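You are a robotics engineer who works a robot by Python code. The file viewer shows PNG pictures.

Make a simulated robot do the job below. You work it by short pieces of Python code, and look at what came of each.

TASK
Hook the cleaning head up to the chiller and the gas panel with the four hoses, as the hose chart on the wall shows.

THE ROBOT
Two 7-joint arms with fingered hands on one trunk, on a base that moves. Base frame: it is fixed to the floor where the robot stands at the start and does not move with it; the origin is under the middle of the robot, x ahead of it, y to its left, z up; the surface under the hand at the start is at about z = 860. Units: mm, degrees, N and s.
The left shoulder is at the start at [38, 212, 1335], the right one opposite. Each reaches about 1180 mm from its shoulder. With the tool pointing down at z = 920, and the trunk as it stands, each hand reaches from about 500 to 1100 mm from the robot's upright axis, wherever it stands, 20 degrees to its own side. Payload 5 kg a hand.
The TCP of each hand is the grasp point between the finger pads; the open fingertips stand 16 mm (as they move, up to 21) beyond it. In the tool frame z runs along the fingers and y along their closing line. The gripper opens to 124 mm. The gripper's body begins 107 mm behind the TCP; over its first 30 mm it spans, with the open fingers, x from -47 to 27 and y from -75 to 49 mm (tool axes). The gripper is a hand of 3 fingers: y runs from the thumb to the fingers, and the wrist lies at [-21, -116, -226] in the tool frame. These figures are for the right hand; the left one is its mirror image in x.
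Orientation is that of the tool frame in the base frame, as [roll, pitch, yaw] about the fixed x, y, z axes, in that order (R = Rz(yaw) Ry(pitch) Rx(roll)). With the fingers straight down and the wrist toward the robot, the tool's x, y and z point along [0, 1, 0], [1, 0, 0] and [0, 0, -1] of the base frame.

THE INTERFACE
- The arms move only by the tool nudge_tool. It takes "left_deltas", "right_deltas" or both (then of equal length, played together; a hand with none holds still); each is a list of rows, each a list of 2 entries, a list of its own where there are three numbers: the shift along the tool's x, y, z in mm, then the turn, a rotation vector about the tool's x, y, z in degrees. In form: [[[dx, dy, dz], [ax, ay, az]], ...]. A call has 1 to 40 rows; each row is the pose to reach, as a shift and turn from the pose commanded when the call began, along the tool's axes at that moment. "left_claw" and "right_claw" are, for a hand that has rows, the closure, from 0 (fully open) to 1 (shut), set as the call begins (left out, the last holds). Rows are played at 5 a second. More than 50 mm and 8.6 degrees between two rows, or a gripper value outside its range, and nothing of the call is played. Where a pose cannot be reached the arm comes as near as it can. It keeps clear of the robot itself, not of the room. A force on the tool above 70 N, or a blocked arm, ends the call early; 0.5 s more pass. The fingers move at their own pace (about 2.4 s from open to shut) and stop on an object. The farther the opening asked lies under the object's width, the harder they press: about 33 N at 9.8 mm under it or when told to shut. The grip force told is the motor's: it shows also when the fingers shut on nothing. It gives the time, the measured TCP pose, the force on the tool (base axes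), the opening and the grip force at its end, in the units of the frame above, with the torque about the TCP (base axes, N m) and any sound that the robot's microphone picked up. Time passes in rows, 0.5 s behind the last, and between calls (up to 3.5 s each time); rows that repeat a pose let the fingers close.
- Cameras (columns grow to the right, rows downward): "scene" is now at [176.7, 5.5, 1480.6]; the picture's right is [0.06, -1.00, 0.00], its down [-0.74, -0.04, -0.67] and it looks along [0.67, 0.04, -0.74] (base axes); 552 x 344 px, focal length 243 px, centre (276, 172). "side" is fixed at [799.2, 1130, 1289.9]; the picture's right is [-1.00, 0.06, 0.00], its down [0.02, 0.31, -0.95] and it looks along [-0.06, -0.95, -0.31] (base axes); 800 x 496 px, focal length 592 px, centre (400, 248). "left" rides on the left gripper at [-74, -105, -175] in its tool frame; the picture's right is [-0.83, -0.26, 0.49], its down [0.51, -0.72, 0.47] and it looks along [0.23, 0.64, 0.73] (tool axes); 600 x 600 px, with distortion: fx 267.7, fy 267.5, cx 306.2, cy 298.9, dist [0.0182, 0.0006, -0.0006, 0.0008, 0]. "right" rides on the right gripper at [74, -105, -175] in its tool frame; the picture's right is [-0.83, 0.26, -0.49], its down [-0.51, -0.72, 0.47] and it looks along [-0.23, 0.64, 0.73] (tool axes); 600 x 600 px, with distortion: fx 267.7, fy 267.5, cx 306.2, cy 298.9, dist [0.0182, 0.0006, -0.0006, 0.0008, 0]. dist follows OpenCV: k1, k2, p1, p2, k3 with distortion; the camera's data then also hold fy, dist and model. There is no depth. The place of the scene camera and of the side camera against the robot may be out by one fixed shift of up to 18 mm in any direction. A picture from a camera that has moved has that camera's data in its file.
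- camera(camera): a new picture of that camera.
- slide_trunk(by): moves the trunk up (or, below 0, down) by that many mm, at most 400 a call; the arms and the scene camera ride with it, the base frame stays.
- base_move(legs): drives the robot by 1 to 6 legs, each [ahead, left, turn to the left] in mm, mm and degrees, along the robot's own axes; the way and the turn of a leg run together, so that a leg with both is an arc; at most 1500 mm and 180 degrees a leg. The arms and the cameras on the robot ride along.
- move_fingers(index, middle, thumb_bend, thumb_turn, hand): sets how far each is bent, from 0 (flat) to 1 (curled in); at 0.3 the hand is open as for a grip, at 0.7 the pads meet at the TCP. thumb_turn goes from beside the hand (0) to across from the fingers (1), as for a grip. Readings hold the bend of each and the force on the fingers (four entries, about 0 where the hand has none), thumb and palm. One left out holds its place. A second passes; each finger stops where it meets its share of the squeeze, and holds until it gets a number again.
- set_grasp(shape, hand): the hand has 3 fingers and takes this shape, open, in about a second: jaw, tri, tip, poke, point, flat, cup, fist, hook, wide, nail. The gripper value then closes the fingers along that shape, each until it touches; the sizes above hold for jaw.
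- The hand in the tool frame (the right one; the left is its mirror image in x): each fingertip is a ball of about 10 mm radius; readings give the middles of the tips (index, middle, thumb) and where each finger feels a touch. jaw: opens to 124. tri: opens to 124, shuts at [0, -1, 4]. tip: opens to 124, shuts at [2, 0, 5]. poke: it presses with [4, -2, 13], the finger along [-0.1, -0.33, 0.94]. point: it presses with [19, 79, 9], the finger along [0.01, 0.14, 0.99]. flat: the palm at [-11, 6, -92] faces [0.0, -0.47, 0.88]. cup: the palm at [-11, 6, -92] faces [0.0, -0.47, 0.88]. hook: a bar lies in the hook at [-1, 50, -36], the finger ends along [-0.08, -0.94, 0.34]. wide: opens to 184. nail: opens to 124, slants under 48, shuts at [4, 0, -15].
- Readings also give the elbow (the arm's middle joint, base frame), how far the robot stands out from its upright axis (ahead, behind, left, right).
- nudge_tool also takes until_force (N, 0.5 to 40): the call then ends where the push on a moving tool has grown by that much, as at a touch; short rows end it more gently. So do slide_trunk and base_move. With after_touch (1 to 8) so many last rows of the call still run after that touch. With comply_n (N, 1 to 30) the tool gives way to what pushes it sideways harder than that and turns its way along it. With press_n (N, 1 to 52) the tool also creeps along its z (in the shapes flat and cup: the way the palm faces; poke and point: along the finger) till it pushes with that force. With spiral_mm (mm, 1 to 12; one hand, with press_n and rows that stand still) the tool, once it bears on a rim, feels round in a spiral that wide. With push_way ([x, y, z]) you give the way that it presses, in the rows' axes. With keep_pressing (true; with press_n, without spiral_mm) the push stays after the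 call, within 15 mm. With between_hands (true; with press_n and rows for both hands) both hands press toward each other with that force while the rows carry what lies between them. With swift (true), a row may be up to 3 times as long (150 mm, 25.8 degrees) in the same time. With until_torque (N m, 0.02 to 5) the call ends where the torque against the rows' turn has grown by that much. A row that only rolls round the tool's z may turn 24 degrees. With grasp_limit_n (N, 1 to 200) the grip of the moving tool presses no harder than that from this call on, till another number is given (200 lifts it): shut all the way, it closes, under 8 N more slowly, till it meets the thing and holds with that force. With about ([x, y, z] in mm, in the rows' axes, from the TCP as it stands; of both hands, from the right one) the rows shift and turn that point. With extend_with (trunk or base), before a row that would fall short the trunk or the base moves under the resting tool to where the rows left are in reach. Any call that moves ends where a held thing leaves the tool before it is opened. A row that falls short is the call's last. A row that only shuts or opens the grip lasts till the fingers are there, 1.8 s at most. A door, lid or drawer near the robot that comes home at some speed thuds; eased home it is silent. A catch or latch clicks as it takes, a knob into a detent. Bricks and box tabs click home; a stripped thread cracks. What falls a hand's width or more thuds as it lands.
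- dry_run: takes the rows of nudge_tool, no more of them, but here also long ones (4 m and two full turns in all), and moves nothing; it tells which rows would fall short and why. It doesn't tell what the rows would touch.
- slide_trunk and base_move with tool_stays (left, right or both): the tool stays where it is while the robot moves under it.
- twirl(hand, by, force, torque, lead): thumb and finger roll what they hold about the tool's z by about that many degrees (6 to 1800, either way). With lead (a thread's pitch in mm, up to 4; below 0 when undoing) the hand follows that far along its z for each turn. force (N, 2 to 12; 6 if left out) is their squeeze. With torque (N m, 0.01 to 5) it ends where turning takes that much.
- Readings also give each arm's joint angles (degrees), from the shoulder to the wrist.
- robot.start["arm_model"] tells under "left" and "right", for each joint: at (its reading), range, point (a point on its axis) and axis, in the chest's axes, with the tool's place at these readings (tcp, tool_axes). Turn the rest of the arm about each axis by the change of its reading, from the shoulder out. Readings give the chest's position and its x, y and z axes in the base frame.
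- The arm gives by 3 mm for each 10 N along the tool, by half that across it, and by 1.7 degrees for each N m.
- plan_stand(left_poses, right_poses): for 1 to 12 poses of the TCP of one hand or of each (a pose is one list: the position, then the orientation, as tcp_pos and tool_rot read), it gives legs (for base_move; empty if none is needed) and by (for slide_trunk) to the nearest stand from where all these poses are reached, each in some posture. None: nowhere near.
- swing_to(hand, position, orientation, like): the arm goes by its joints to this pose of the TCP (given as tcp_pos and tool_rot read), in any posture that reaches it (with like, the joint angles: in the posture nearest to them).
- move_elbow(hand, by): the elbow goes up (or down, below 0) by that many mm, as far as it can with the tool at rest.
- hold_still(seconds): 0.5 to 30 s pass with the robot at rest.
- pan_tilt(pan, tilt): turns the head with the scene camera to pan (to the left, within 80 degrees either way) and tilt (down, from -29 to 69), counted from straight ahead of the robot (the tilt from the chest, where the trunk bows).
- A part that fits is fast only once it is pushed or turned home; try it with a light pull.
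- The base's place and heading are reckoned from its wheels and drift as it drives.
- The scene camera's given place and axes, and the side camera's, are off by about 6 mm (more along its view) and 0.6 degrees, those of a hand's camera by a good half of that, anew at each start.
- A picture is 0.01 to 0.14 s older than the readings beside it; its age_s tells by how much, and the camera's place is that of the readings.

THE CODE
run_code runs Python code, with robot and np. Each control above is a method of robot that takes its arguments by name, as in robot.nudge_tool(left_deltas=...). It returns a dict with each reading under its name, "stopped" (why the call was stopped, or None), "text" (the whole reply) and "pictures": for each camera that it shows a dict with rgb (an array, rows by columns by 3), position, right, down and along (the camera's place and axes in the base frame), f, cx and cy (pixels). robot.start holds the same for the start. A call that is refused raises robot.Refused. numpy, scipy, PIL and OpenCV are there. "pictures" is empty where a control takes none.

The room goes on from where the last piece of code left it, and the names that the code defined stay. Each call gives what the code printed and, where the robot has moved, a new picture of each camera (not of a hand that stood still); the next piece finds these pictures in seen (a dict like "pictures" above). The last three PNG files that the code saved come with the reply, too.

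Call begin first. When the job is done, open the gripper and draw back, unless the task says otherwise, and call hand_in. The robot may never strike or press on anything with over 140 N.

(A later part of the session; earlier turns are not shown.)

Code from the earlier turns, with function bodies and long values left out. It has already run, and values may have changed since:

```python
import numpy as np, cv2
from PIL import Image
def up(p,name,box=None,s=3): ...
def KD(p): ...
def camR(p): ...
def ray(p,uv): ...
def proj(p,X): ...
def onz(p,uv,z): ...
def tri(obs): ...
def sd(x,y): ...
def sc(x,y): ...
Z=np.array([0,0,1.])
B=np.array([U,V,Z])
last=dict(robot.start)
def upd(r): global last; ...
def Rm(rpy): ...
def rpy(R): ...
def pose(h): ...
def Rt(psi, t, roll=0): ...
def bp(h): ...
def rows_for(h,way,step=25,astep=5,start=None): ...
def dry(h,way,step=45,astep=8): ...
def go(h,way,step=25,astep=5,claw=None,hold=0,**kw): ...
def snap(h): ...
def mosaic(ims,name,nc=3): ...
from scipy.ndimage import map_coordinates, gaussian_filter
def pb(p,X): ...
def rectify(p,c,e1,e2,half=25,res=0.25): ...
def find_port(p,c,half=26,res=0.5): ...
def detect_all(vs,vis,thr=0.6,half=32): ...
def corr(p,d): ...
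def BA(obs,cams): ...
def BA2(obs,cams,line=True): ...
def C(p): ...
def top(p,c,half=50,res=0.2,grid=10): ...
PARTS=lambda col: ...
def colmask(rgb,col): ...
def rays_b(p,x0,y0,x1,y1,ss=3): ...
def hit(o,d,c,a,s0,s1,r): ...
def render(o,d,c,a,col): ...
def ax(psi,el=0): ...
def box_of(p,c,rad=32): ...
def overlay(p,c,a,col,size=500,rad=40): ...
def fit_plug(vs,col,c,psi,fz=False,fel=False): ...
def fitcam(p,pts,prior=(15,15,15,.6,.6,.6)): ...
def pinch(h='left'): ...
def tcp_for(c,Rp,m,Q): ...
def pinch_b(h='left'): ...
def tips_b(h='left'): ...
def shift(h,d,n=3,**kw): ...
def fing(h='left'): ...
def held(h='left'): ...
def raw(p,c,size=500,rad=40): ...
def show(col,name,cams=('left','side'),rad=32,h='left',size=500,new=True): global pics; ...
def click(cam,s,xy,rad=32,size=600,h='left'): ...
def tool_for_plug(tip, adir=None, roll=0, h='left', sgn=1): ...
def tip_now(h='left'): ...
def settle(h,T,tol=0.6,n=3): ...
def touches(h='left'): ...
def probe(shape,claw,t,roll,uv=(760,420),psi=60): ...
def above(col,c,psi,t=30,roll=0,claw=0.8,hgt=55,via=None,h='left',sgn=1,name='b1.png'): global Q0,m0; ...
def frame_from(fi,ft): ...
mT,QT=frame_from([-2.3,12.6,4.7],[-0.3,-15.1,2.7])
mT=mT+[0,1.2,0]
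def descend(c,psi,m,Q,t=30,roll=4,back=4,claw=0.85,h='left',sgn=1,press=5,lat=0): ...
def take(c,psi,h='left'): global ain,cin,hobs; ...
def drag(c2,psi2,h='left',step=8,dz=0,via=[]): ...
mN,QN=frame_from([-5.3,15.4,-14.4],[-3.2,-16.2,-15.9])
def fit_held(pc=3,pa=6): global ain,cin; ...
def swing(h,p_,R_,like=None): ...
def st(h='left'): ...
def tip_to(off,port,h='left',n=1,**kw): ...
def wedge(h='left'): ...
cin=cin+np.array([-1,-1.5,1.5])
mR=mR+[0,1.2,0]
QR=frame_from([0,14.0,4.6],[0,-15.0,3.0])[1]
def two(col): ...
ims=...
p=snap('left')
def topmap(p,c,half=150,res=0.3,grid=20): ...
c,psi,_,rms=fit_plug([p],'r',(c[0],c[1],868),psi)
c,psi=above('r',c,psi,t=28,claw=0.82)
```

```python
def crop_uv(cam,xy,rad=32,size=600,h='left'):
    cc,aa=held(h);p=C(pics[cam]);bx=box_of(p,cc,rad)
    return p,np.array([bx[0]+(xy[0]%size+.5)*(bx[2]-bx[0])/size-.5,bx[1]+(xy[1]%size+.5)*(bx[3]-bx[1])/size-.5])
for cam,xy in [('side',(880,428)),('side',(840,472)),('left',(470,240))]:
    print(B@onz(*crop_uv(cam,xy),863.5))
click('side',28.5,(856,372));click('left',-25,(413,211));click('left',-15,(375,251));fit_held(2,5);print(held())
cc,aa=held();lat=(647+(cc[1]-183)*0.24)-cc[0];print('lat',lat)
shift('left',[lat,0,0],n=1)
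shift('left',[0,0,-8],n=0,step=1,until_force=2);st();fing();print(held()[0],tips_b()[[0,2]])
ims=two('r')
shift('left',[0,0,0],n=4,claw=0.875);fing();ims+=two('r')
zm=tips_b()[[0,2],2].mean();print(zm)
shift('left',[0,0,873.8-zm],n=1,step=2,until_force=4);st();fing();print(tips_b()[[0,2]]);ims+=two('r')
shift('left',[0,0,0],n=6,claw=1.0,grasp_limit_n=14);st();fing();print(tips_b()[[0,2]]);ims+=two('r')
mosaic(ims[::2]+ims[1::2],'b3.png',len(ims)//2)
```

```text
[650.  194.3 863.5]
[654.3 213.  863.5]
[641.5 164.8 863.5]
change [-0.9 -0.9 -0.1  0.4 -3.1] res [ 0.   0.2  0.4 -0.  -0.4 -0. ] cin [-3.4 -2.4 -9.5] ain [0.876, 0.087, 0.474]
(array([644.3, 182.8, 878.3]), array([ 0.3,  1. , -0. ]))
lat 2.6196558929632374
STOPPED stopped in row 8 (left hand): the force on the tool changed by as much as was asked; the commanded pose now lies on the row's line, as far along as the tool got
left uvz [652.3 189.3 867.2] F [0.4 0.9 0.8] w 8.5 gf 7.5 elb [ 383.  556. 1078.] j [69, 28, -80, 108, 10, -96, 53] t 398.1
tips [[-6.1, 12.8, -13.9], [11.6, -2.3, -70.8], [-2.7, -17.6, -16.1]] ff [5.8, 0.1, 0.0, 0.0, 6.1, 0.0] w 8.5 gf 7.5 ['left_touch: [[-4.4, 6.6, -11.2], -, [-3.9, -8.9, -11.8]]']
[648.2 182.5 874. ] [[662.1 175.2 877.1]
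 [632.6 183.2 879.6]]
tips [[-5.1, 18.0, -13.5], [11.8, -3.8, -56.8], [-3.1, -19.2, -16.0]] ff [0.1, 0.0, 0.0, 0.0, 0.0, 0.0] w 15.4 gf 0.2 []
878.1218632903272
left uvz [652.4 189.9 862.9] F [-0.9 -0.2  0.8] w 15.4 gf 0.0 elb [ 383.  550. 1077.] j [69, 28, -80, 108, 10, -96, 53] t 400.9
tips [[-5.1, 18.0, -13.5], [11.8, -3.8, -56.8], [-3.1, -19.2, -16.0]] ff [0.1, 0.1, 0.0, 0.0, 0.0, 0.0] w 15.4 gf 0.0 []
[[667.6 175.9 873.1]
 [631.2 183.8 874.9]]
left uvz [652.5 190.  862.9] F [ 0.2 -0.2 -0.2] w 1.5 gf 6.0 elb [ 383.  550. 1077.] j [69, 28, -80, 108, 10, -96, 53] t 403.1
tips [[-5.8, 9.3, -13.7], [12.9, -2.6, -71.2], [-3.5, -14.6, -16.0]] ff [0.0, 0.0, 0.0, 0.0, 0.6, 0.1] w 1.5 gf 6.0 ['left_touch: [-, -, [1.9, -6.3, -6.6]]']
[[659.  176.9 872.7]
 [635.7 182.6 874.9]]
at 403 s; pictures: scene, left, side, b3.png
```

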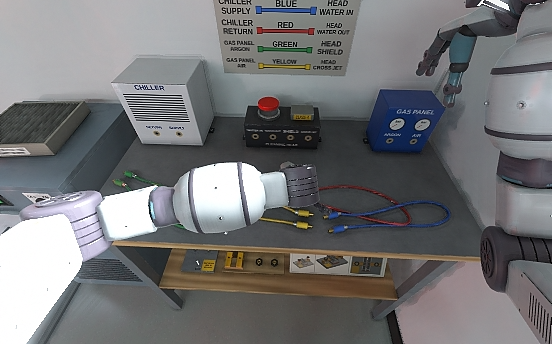

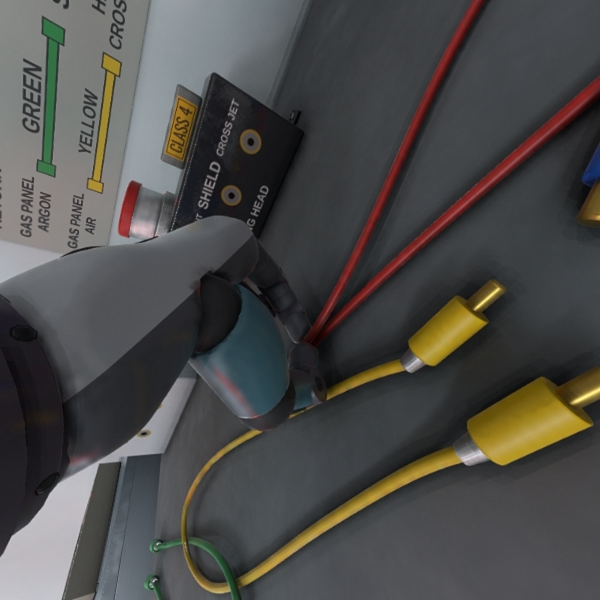

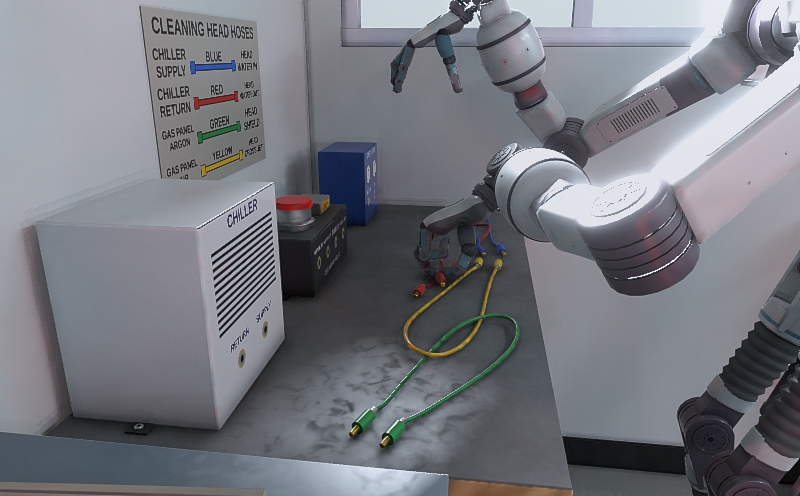

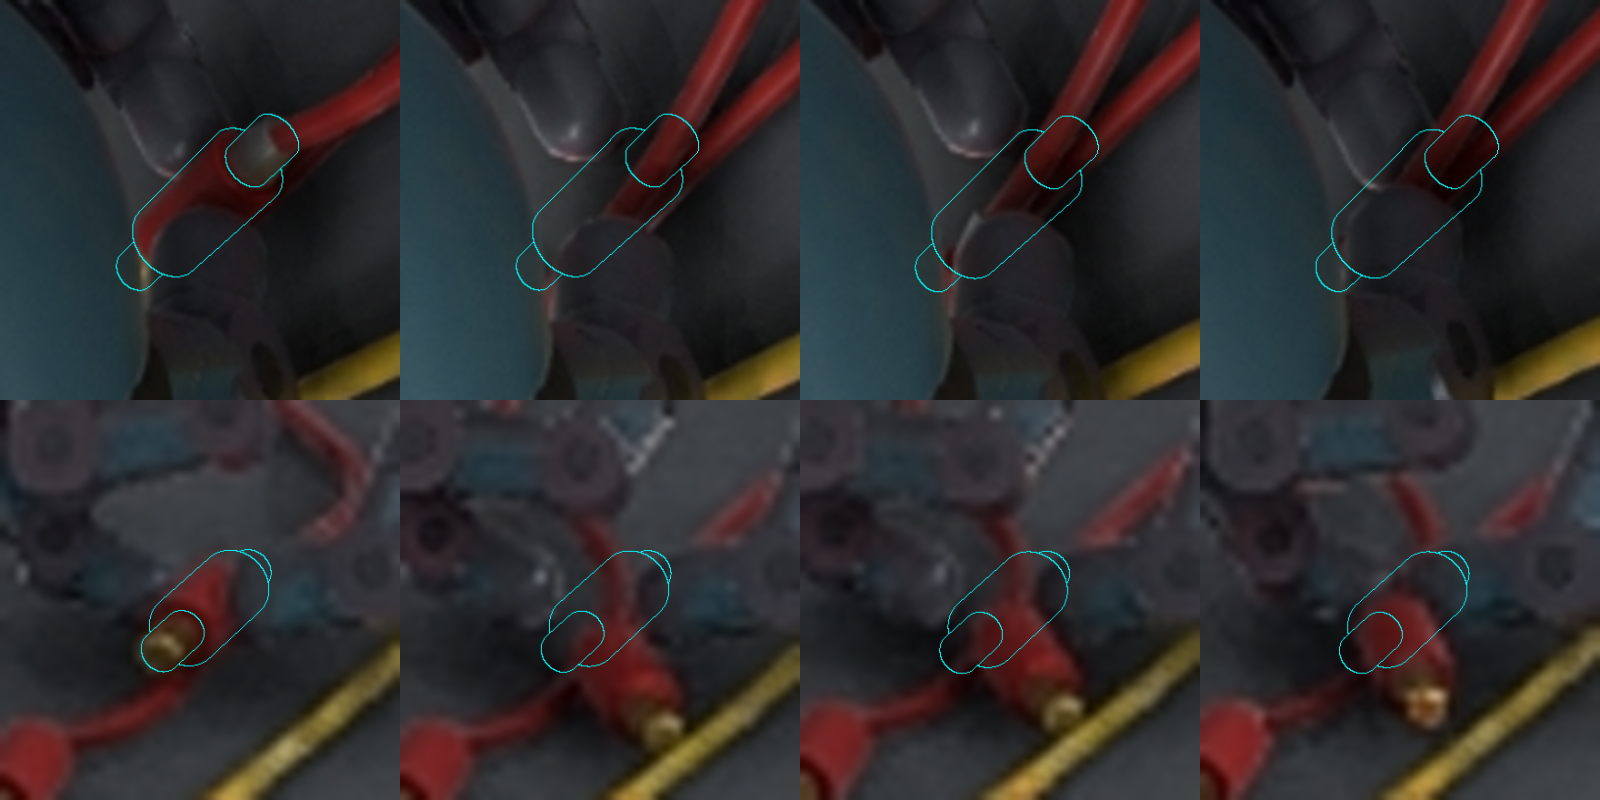

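```python
shift('left',[0,0,0],claw=0.8,n=5);shift('left',[0,0,70],n=1,step=15)
p=snap('left');s_=snap('side')
c,psi,el,rms=fit_plug([p,s_],'r',(640,215,869),95,fz=True,fel=True);print(c,psi,el,rms)
mosaic([overlay(p,c,ax(psi,el),'r',500,60),overlay(s_,c,ax(psi,el),'r',500,60),topmap(p,(640,200,866),100,0.4)[:500,:500]],'b1.png',3)
```

```text
[643.7 214.5 868.6] 109.7648303402829 -3.398244251751586 0.24226298128121598
at 407 s; pictures: scene, left, side, b1.png
```

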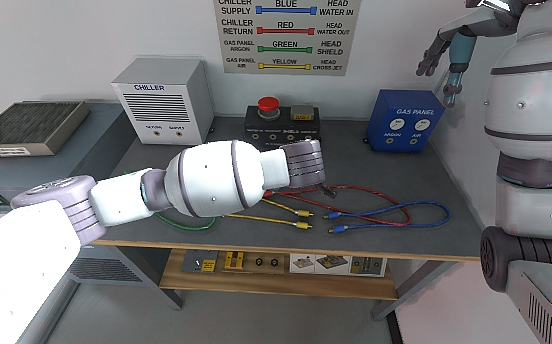

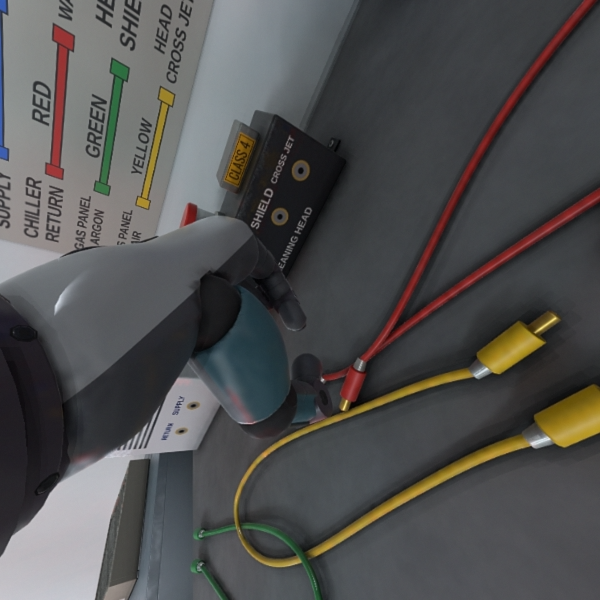

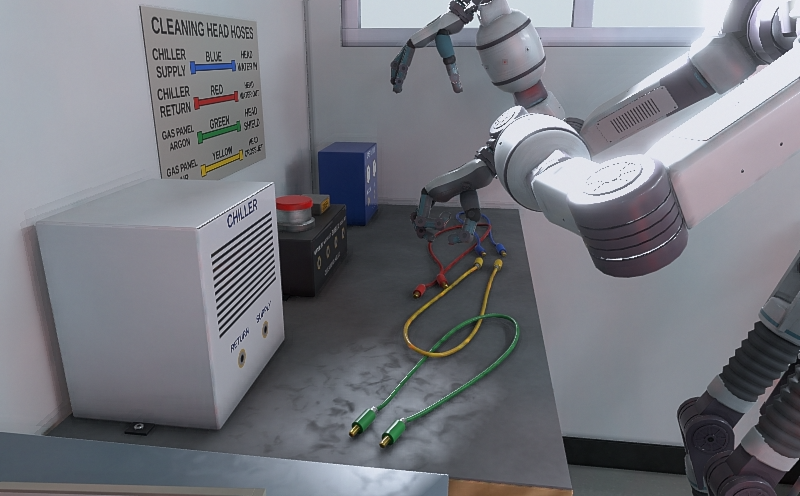

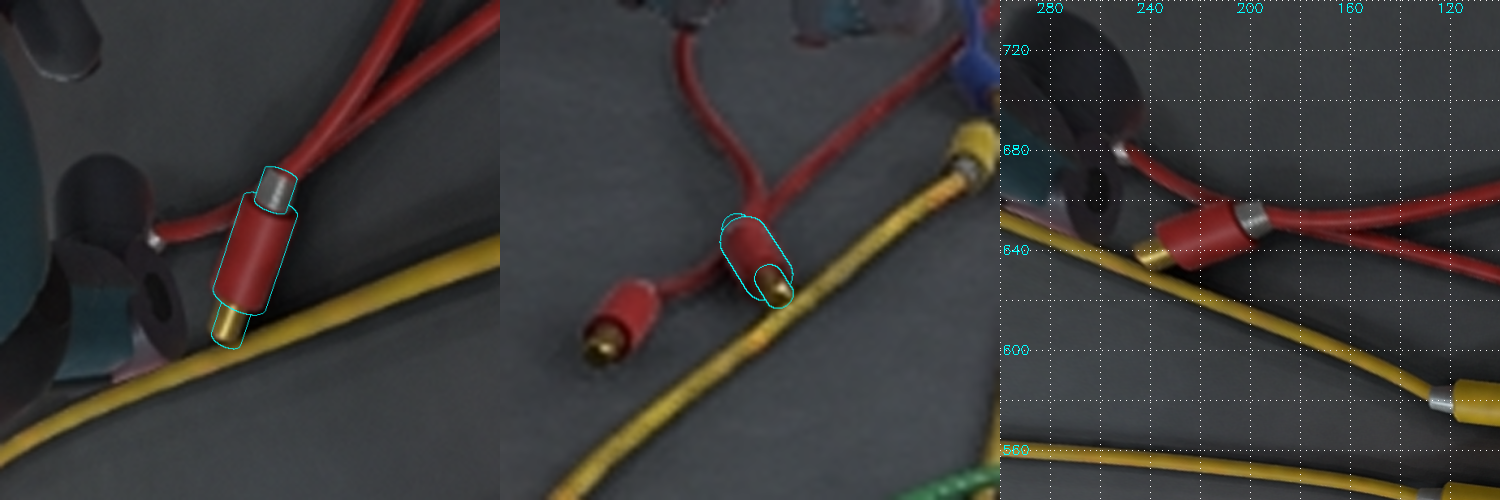

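```python
shift('left',[0,30,40],n=0,step=20)
upd(robot.set_grasp(shape='tip',hand='left'));shift('left',[0,0,0],claw=0.84,n=8)
c,psi=above('r',(679,269),80,t=28,claw=0.84)
p=snap('left');Image.fromarray(topmap(p,(660,310,863.5),100,0.25,10)).save('b4.png')
def hose_pt(p,col,uv0,psi0,half=14,L=20):
    # centre line of a hose lying on the bench near uv0
    a_=ax(psi0);n_=np.cross(Z,a_);ss=np.arange(-L,L+1,4.);off=[]
    for s in ss:
        t=np.arange(-half,half+.01,.25);X=np.array([uv0[0],uv0[1],863.5])+s*a_+t[:,None]*n_
        uv=pb(C(p),X);m=map_coordinates(colmask(p['rgb'],col),uv.T[::-1],order=1);m=np.clip(m/max(m.max(),1e-3)-0.3,0,0.3)
        off.append((m*t).sum()/max(m.sum(),1e-6))
    k,b=np.polyfit(ss,off,1);print('hose offsets',np.round(off,1))
    return np.array([uv0[0],uv0[1],863.5])+b*n_,psi0+np.degrees(np.arctan(k))
```

```text
left uvz [679.9 267.3 928.7] F [0.  0.  0.3] w 18.4 gf 0.0 elb [ 374.  613. 1116.] j [72, 36, -74, 112, 16, -95, 48] t 413.7
plug [679.8 269.7 868. ] 81.5 0.188
at 414 s; pictures: scene, left, side, b1.png, b4.png
```

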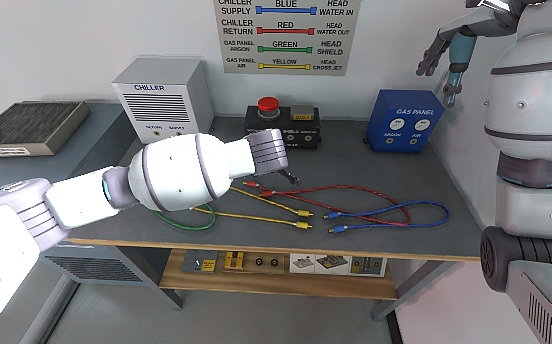

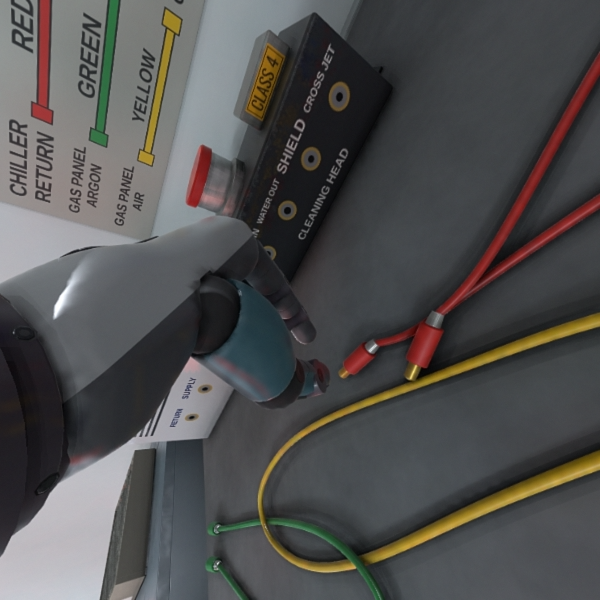

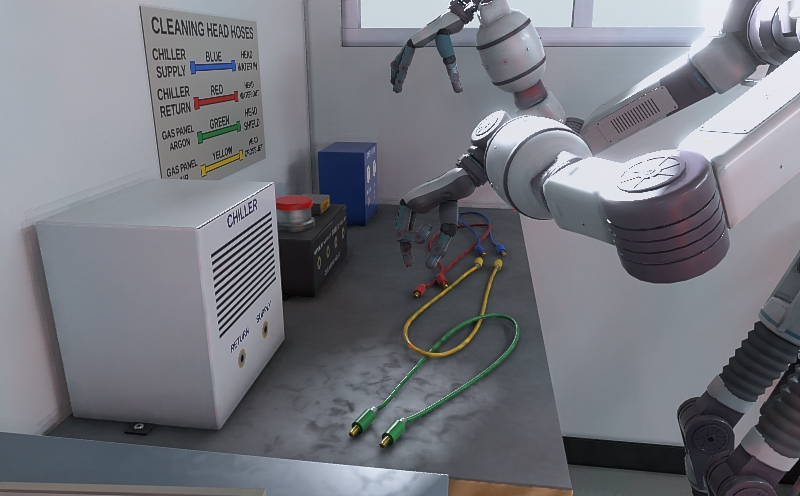

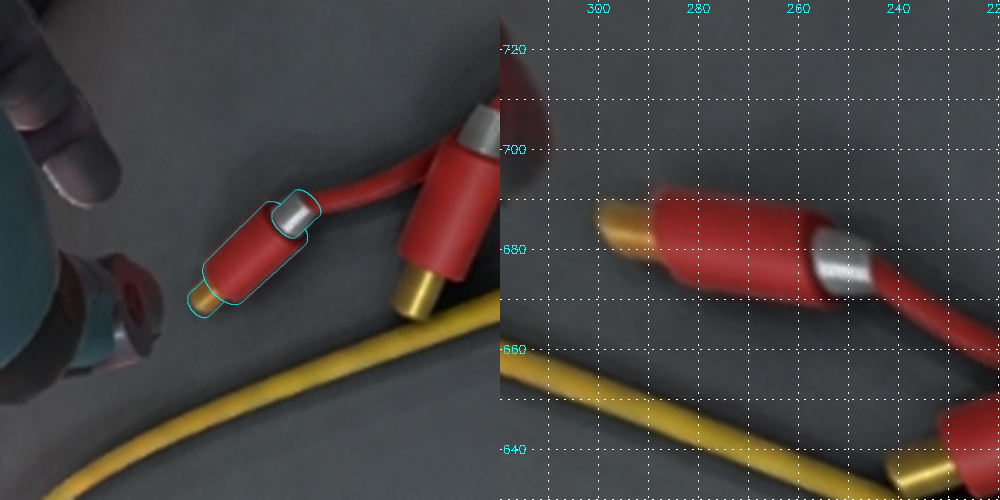

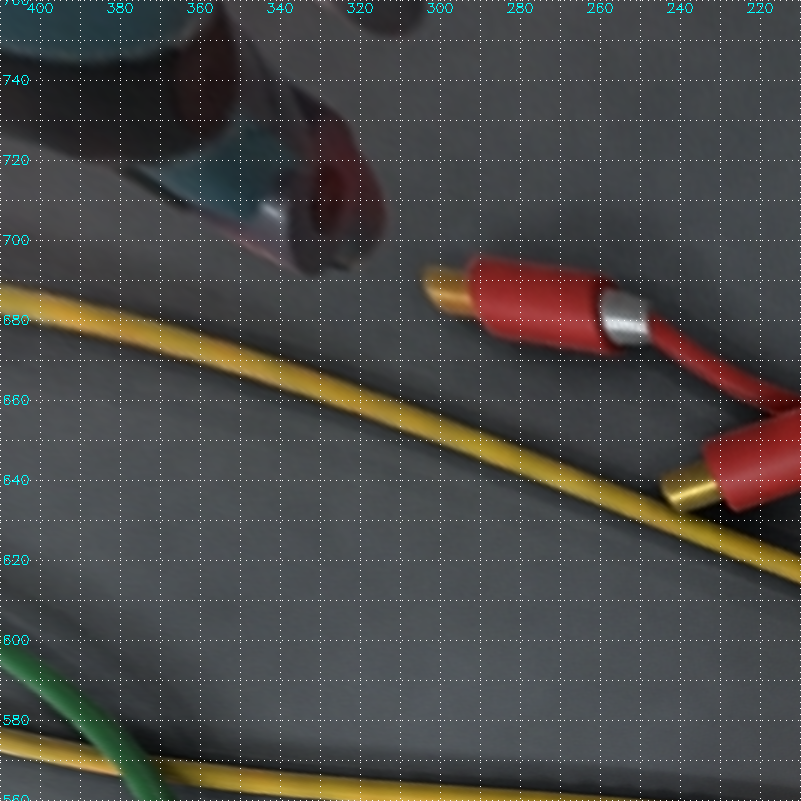

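```python
hp,hpsi=hose_pt(p,'y',(670,352),74);print(hp,hpsi)
descend(c,psi,mT,QT,t=28,roll=4,back=3,press=2.5,claw=0.84)
shift('left',[0,0,0.3],n=7,claw=1.0,grasp_limit_n=22);st();fing()
take(c,psi);wedge()
shift('left',[0,0,14],step=3,n=0);fing()
if not last['stopped']:
    cin[1]=-0.5
    drag(hp+3*ax(hpsi),hpsi,step=10);print(held())
hobs=[];show('r','b2.png',size=600)
```

```text
hose offsets [ 0.3 -0.1 -0.2 -0.4 -0.5 -0.5 -0.6 -0.7 -0.7 -0.7 -0.7]
[670.4 351.9 863.5] 72.72068604862818
err [-0.4 -1.2 -0.1] 0.31
err [-0.2 -0.  -0.6] 0.13
left uvz [679.3 265.4 875.5] F [ 1.  -0.   3.6] w 18.4 gf 0.0 elb [ 367.  600. 1089.] j [69, 34, -76, 108, 12, -94, 52] t 421.0
tips [[-2.4, 20.1, 6.4], [12.9, -4.6, -57.2], [-1.1, -21.2, 3.9]] ff [0.1, 0.0, 0.0, 0.0, 3.6, 0.0] w 18.4 gf 0.0 ['left_touch: [-, -, [-3.1, -25.6, 17.1]]']
[[699.5 263.9 869.3]
 [658.5 268.7 870.9]]
left uvz [680.7 262.8 880.8] F [ 0.2 -0.5 11.5] w 6.2 gf 4.7 elb [ 370.  598. 1093.] j [69, 34, -76, 108, 12, -94, 51] t 423.1
tips [[-3.7, 7.1, 3.9], [13.8, -3.9, -65.1], [6.3, -7.7, 0.1]] ff [3.9, 0.1, 0.0, 0.0, 9.6, 0.0] w 6.2 gf 4.7 ['left_touch: [[-3.4, 1.7, 8.8], -, [1.9, -6.3, 7.8]]']
cin [-0.1 -2.  14.4] [0.88, 0.03, 0.473]
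contacts above axis [3.4, 6.8] middles [7.6, 15.6]
STOPPED stopped in row 5 (left hand): the held thing left the tool; the commanded pose is now the measured one
tips [[-2.6, 8.3, 5.7], [12.7, -4.0, -56.9], [2.6, -10.8, 4.1]] ff [0.0, 0.0, 0.1, 0.1, 4.8, 0.1] w 0.0 gf 15.2 ['left_touch: [-, -, [-2.5, -12.0, 15.0]]']
{'left': (264, 307, 362, 405), 'side': (395, 261, 443, 309)}
at 425 s; pictures: scene, left, side, b2.png
```

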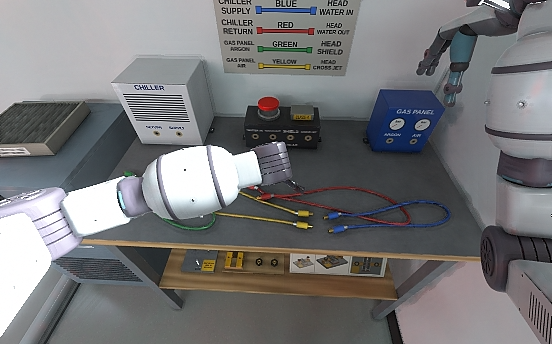

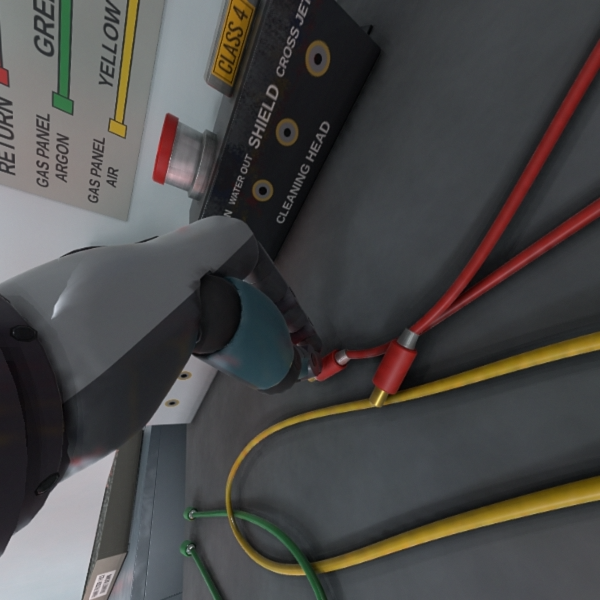

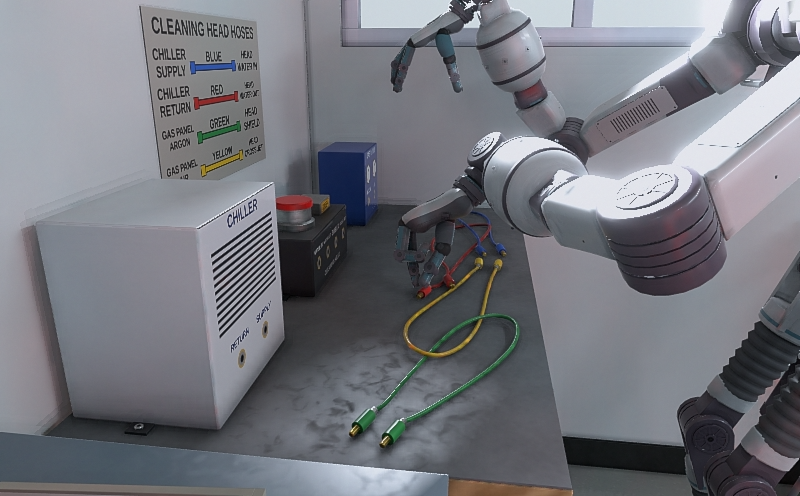

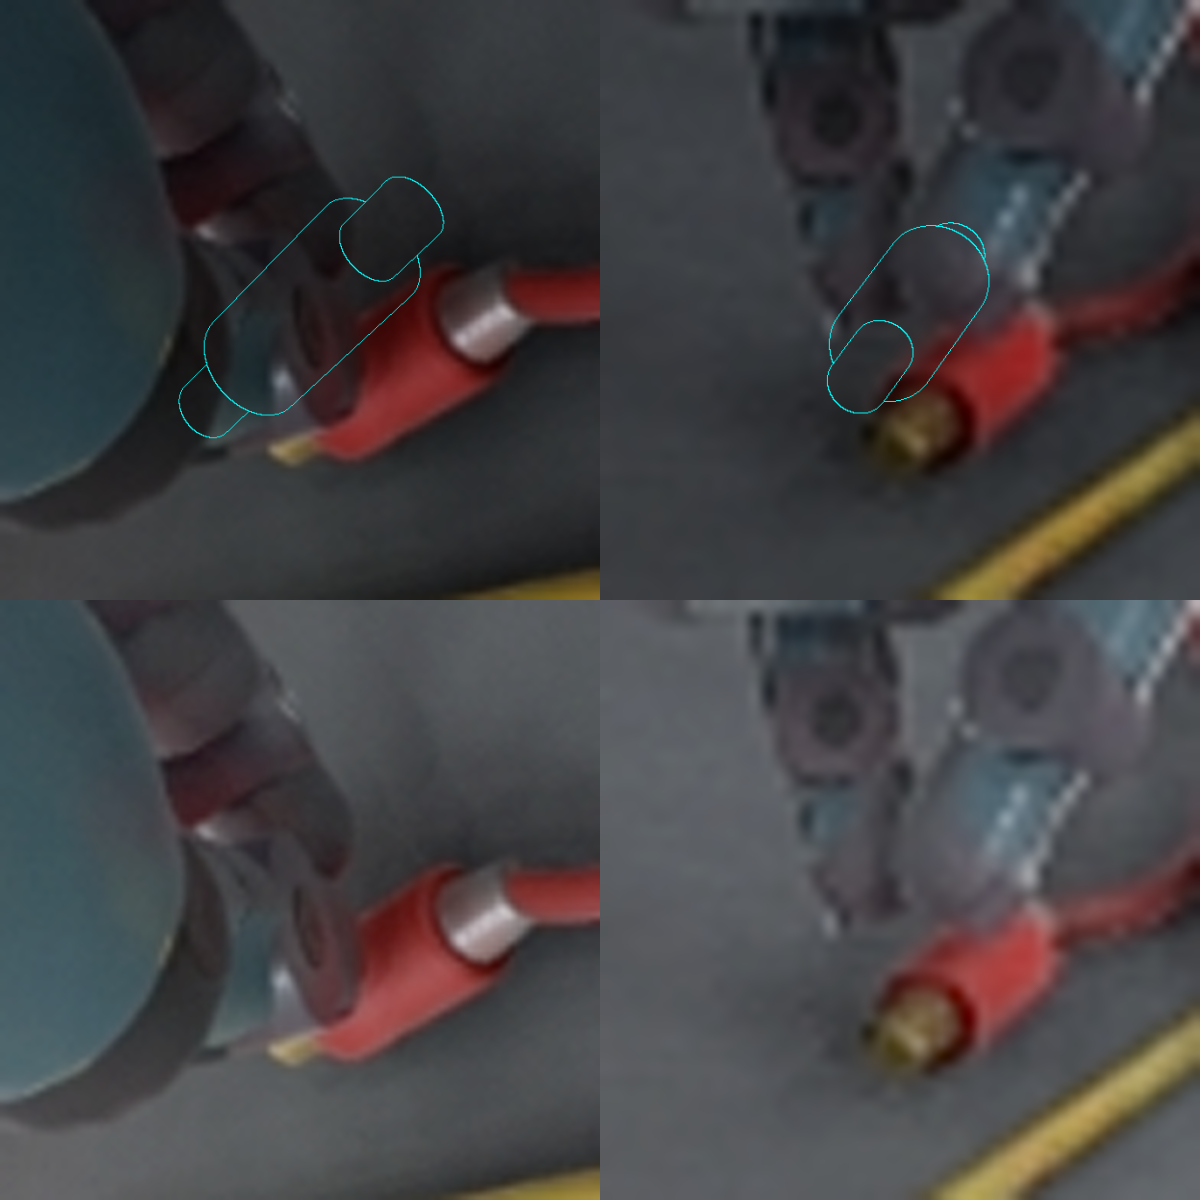

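```python
def release(h='left',claw=0.8,up=(0,0,70)):
    shift(h,[0,0,0],claw=claw,n=4);shift(h,up,n=0,step=15)
def shape(sh,claw,h='left'):
    if last[h+'_shape']!=sh: upd(robot.set_grasp(shape=sh,hand=h))
    shift(h,[0,0,0],claw=claw,n=8)
release(claw=0.84,up=(0,0,45))
c,psi=above('r',(672,268),75,t=15,claw=0.84)
descend(c,psi,mT,QT,t=15,roll=4,back=1,press=2,claw=0.84)
shift('left',[0,0,0.6],n=7,claw=1.0,grasp_limit_n=9);st();fing()
take(c,psi)
drag((745,335),58,step=8)
c=held()[0];release()
shape('nail',0.82)
c,psi=above('r',c,62,t=25,claw=0.82)
p=snap('left');Image.fromarray(topmap(p,(680,300,863.5),140,0.35,20)).save('b4.png')
```

```text
left uvz [671.1 266.9 927.5] F [-0.7  0.1  0.4] w 21.1 gf 0.0 elb [ 338.  650. 1109.] j [68, 41, -68, 116, 22, -84, 49] t 429.4
plug [668.9 270.5 868. ] 75.6 0.159
err [ 0.8 -0.2  2.4] 0.4
err [1.6 2.3 0.8] 0.25
left uvz [668.9 270.9 877.1] F [ 0.8 -0.5  1. ] w 22.7 gf 0.0 elb [ 327.  645. 1090.] j [65, 41, -69, 112, 20, -81, 50] t 437.9
tips [[-2.1, 20.3, 5.5], [12.6, -5.3, -55.7], [-0.2, -21.1, 2.8]] ff [0.0, 0.0, 0.1, 0.0, 1.6, 0.0] w 22.7 gf 0.0 ['left_touch: [-, -, [-4.0, -24.3, 15.6]]']
[[688.8 266.1 871.6]
 [648.4 275.6 874. ]]
left uvz [668.8 271.  877.3] F [-0.5  1.   0.3] w 12.5 gf 9.0 elb [ 327.  645. 1090.] j [65, 41, -69, 112, 20, -81, 51] t 440.5
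tips [[-2.5, 14.8, 4.5], [12.0, -2.9, -71.8], [-0.8, -14.8, 2.9]] ff [6.2, 0.0, 0.0, 0.0, 5.9, 0.1] w 12.5 gf 9.0 ['left_touch: [[-3.0, 7.9, 5.7], -, [-2.0, -7.0, 7.7]]']
cin [-2.8  0.   8.9] [0.966, 0.049, 0.254]
left uvz [745.  334.4 878.4] F [ 0.1 -1.   2.5] w 10.4 gf 9.4 elb [ 319.  685. 1134.] j [69, 46, -69, 102, 35, -58, 26] t 443.6
tips [[-2.5, 14.8, 4.5], [12.4, -3.5, -72.2], [-0.8, -13.6, 2.6]] ff [7.0, 0.0, 0.0, 0.2, 7.0, 0.0] w 10.4 gf 9.4 ['left_touch: [[-3.3, 7.5, 7.2], -, [-2.5, -5.9, 6.8]]']
left uvz [750.9 343.8 908.6] F [-0.1  0.3 -0.1] w 22.9 gf 0.1 elb [ 321.  685. 1138.] j [70, 47, -71, 106, 23, -64, 31] t 453.4
plug [738.3 334.5 868. ] 70.2 0.164
at 453 s; pictures: scene, left, side, b1.png, b4.png
```

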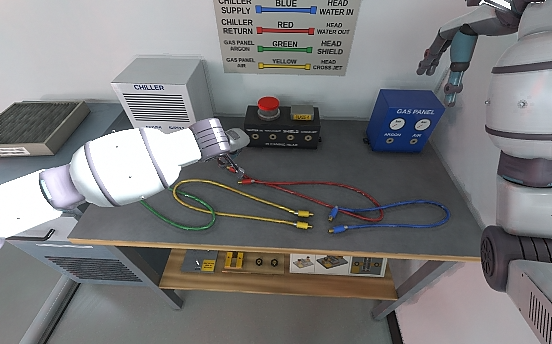

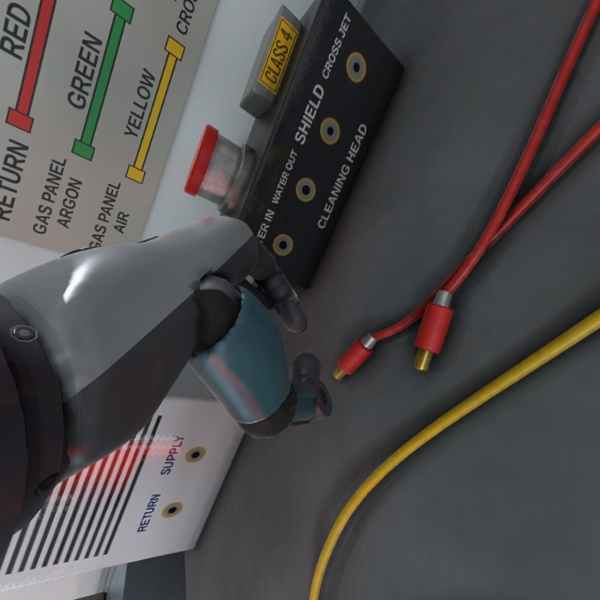

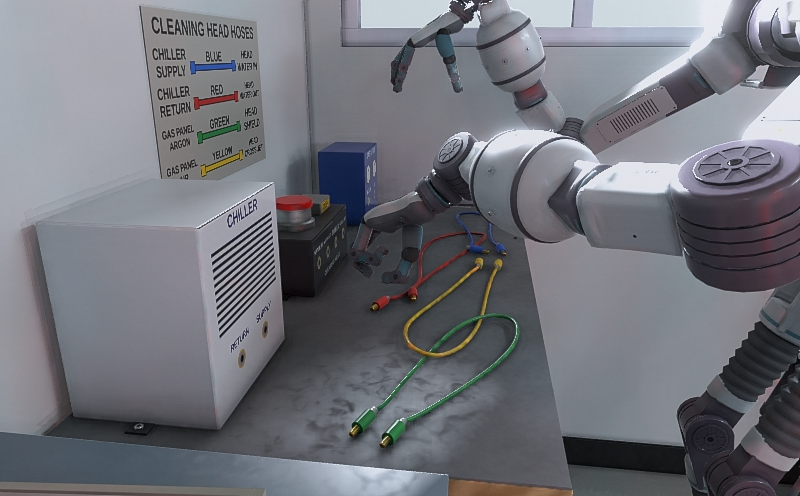

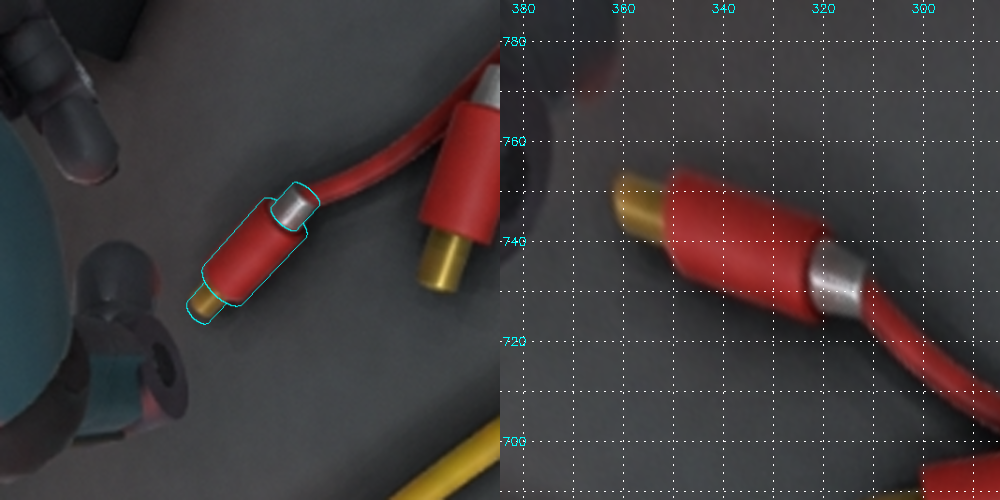

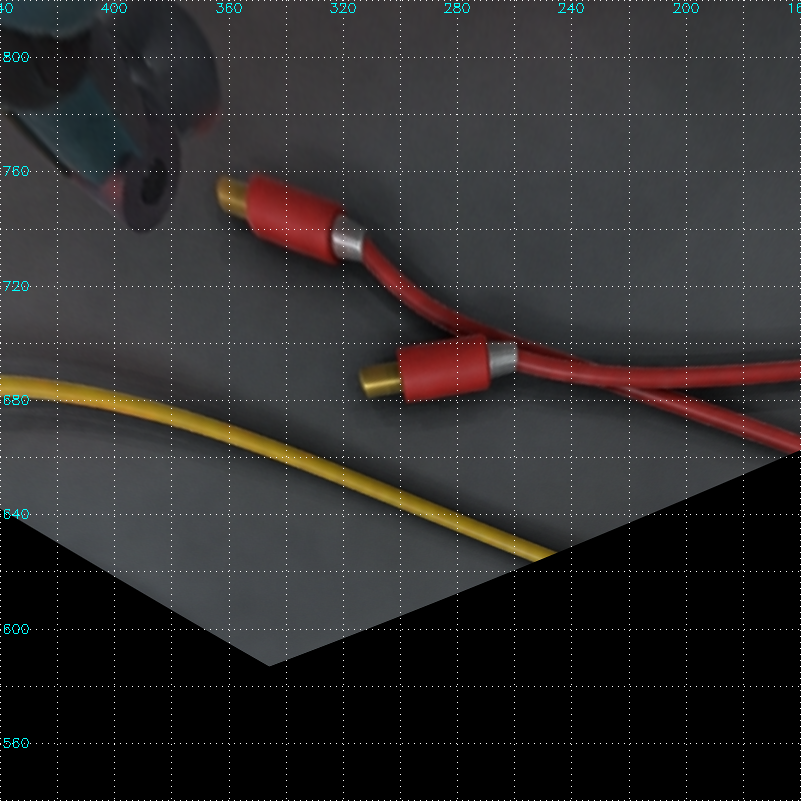

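```python
hp,hpsi=hose_pt(p,'y',(669,365),72,L=16);print(hp,hpsi)
def nailpick(col,c,psi,t=25,back=3,lim=13,h='left'):
    descend(c,psi,mN,QN,t=t,roll=2,back=back,press=2.5,claw=0.82,h=h)
    shift(h,[0,0,0],n=7,claw=1.0,grasp_limit_n=lim);st(h);fing(h)
    take(c,psi,h);ft=np.array(last[h+'_fingertips']);cin[1]=(ft[0,1]+ft[2,1])/2+0.3;wedge(h)
nailpick('r',c,psi)
shift('left',[0,0,13],step=4,n=0);fing()
drag(hp+3*ax(hpsi),hpsi,step=12)
cc,aa=held();n_=np.cross(Z,aa);shift('left',n_*((hp-cc)@n_),n=1);print(held(),(hp-held()[0])@n_)
shift('left',[0,0,-9],n=0,step=1,until_force=2);st();fing();print(held()[0],tips_b()[[0,2]])
ims=two('r')
def rock(h,amp,cyc,press,pt):
    p_,R_=bp(h);y=R_[:,1].copy();y[2]=0;y/=np.linalg.norm(y);yt=R_.T@y
    ang=[amp/2,amp,amp/2,0,-amp/2,-amp,-amp/2,0]*cyc+[0]
    r=upd(robot.nudge_tool(**{h+'_deltas':[[[0,0,0],(yt*a_).tolist()] for a_ in ang]},about=list(map(float,pt)),press_n=press,push_way=(R_.T@(-Z)).tolist()))
    if r['stopped']:print(r['stopped'])
rock('left',7,2,5,[-4.4,-1.5,-13]);st();fing();print(held()[0],tips_b()[[0,2]]);ims+=two('r')
mosaic(ims[::2]+ims[1::2],'b3.png',len(ims)//2)
```

```text
hose offsets [-0.6 -0.8 -0.8 -0.9 -0.9 -0.8 -0.8 -0.6 -0.6]
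[669.7 364.8 863.5] 72.20789262506268
err [-0.8  0.1 -1.1] 0.25
err [-1.2  0.1 -1.1] 0.39
left uvz [740.1 340.3 859.3] F [-0.5  0.3  3.4] w 22.9 gf 0.0 elb [ 332.  659. 1109.] j [67, 42, -72, 103, 17, -72, 39] t 461.9
tips [[-4.9, 21.5, -13.7], [13.2, -3.4, -57.1], [-3.2, -22.3, -16.9]] ff [2.8, 0.0, 0.0, 0.0, 0.0, 0.1] w 22.9 gf 0.0 ['left_touch: [[-10.3, 14.3, -4.4], -, -]']
[[757.2 324.2 870.4]
 [715.4 337.7 872.5]]
left uvz [740.4 339.9 859.5] F [ 1.3 -0.9  2.3] w 10.1 gf 12.3 elb [ 333.  654. 1109.] j [67, 42, -72, 103, 17, -72, 39] t 464.1
tips [[-5.6, 13.4, -14.4], [12.6, -2.9, -70.3], [-3.3, -17.1, -16.9]] ff [13.5, 0.1, 0.1, 0.0, 10.3, 0.0] w 10.1 gf 12.3 ['left_touch: [[-4.6, 6.6, -9.6], -, [-3.1, -8.8, -12.2]]']
cin [ -1.6  -0.1 -10.1] [0.906, 0.038, 0.421]
contacts above axis [-1.7, 1.3] middles [2.2, 5.4]
tips [[-6.0, 13.4, -14.0], [13.5, -2.5, -70.8], [-3.3, -17.1, -16.9]] ff [5.0, 0.1, 0.1, 0.1, 4.9, 0.0] w 9.1 gf 6.0 ['left_touch: [[-5.1, 5.7, -11.7], -, [-4.9, -9.2, -12.8]]']
left uvz [672.1 371.5 872.4] F [-0.6 -0.4 -0.1] w 9.0 gf 5.7 elb [ 292.  699. 1118.] j [64, 49, -71, 114, 16, -77, 44] t 467.3
tips [[-5.0, 14.5, -13.7], [13.5, -2.5, -70.8], [-3.1, -16.5, -15.9]] ff [5.2, 0.1, 0.0, 0.1, 5.3, 0.0] w 9.0 gf 5.7 ['left_touch: [[-4.1, 7.1, -11.5], -, [-1.9, -9.1, -9.9]]']
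(array([670.6, 363.2, 882.5]), array([ 0.3,  1. , -0. ])) 1.3704660958712587
STOPPED stopped in row 6 (left hand): the force on the tool changed by as much as was asked; the commanded pose now lies on the row's line, as far along as the tool got
left uvz [674.4 371.1 868.7] F [ 0.  -0.6  0.7] w 10.1 gf 8.8 elb [ 291.  702. 1117.] j [64, 49, -71, 113, 16, -76, 43] t 469.5
tips [[-5.6, 13.5, -14.8], [13.5, -2.5, -70.8], [-2.5, -17.1, -17.0]] ff [7.3, 0.0, 0.0, 0.1, 7.2, 0.1] w 10.1 gf 8.8 ['left_touch: [[-2.7, 7.2, -10.1], -, [-1.1, -9.3, -9.7]]']
[671.1 366.  877.2] [[684.  356.6 880.2]
 [655.  366.7 882.6]]
left uvz [672.5 371.1 863.8] F [ 1.2 -0.3  4.7] w 9.0 gf 12.8 elb [ 288.  696. 1108.] j [62, 48, -69, 113, 15, -76, 43] t 473.3
tips [[-5.6, 13.5, -14.8], [13.5, -2.5, -70.8], [-2.5, -17.1, -17.0]] ff [12.2, 0.1, 0.0, 0.0, 12.2, 0.0] w 9.0 gf 12.8 ['left_touch: [[-3.1, 7.5, -9.5], -, [-2.2, -9.5, -10.5]]']
[669.3 366.  872.3] [[682.2 356.7 875.2]
 [653.2 366.6 877.7]]
at 474 s; pictures: scene, left, side, b3.png
```

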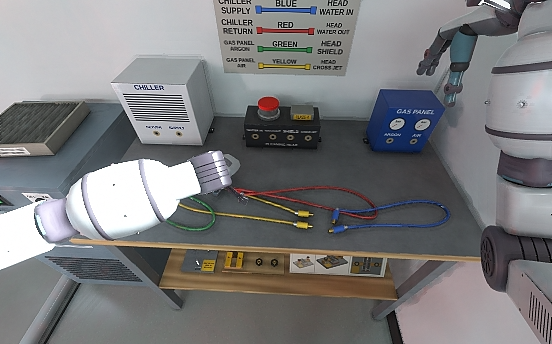

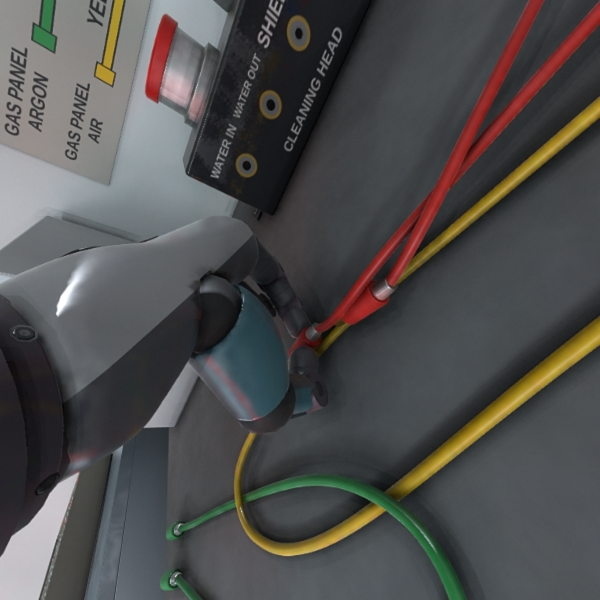

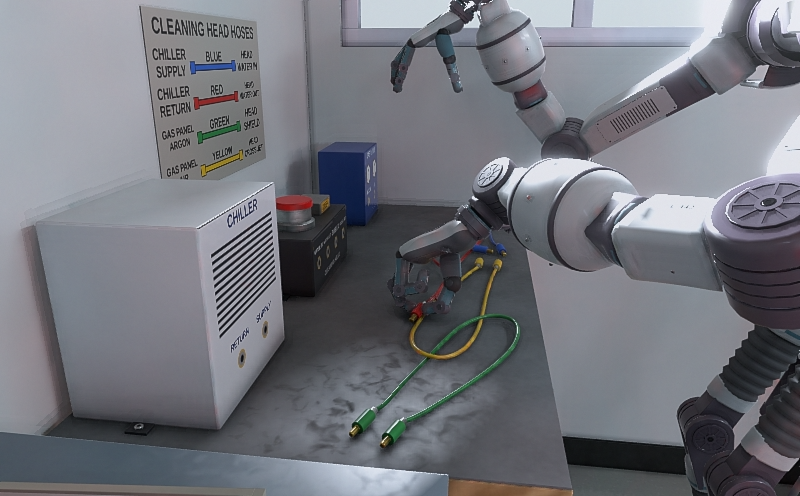

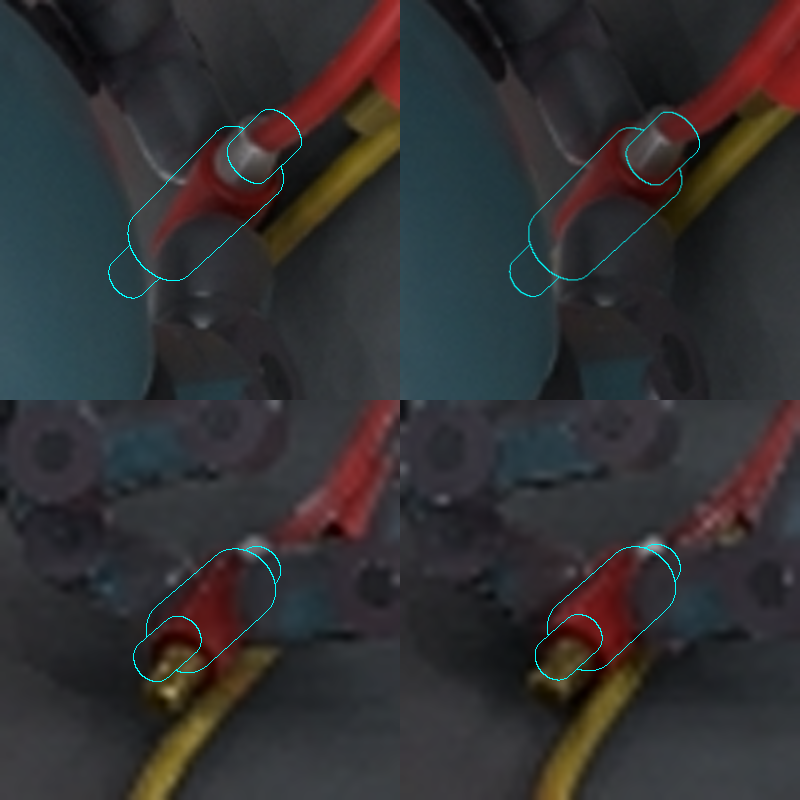

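```python
shift('left',[0,0,2],n=1);c=held()[0]
release(claw=0.8,up=(0,0,75))
shape('tip',0.84)
p=snap('left');s_=snap('side')
c,psi,el,rms=fit_plug([p,s_],'r',(c[0],c[1],870),72,fz=True,fel=True);print(c,psi,el,rms)
mosaic([overlay(p,c,ax(psi,el),'r',500,60),overlay(s_,c,ax(psi,el),'r',500,60),topmap(p,(660,330,866),100,0.4)[:500,:500]],'b1.png',3)
```

```text
[682.5 362.3 872.7] 39.040048477992485 -15.493883189171134 0.37080901572821473
at 483 s; pictures: scene, left, side, b1.png
```

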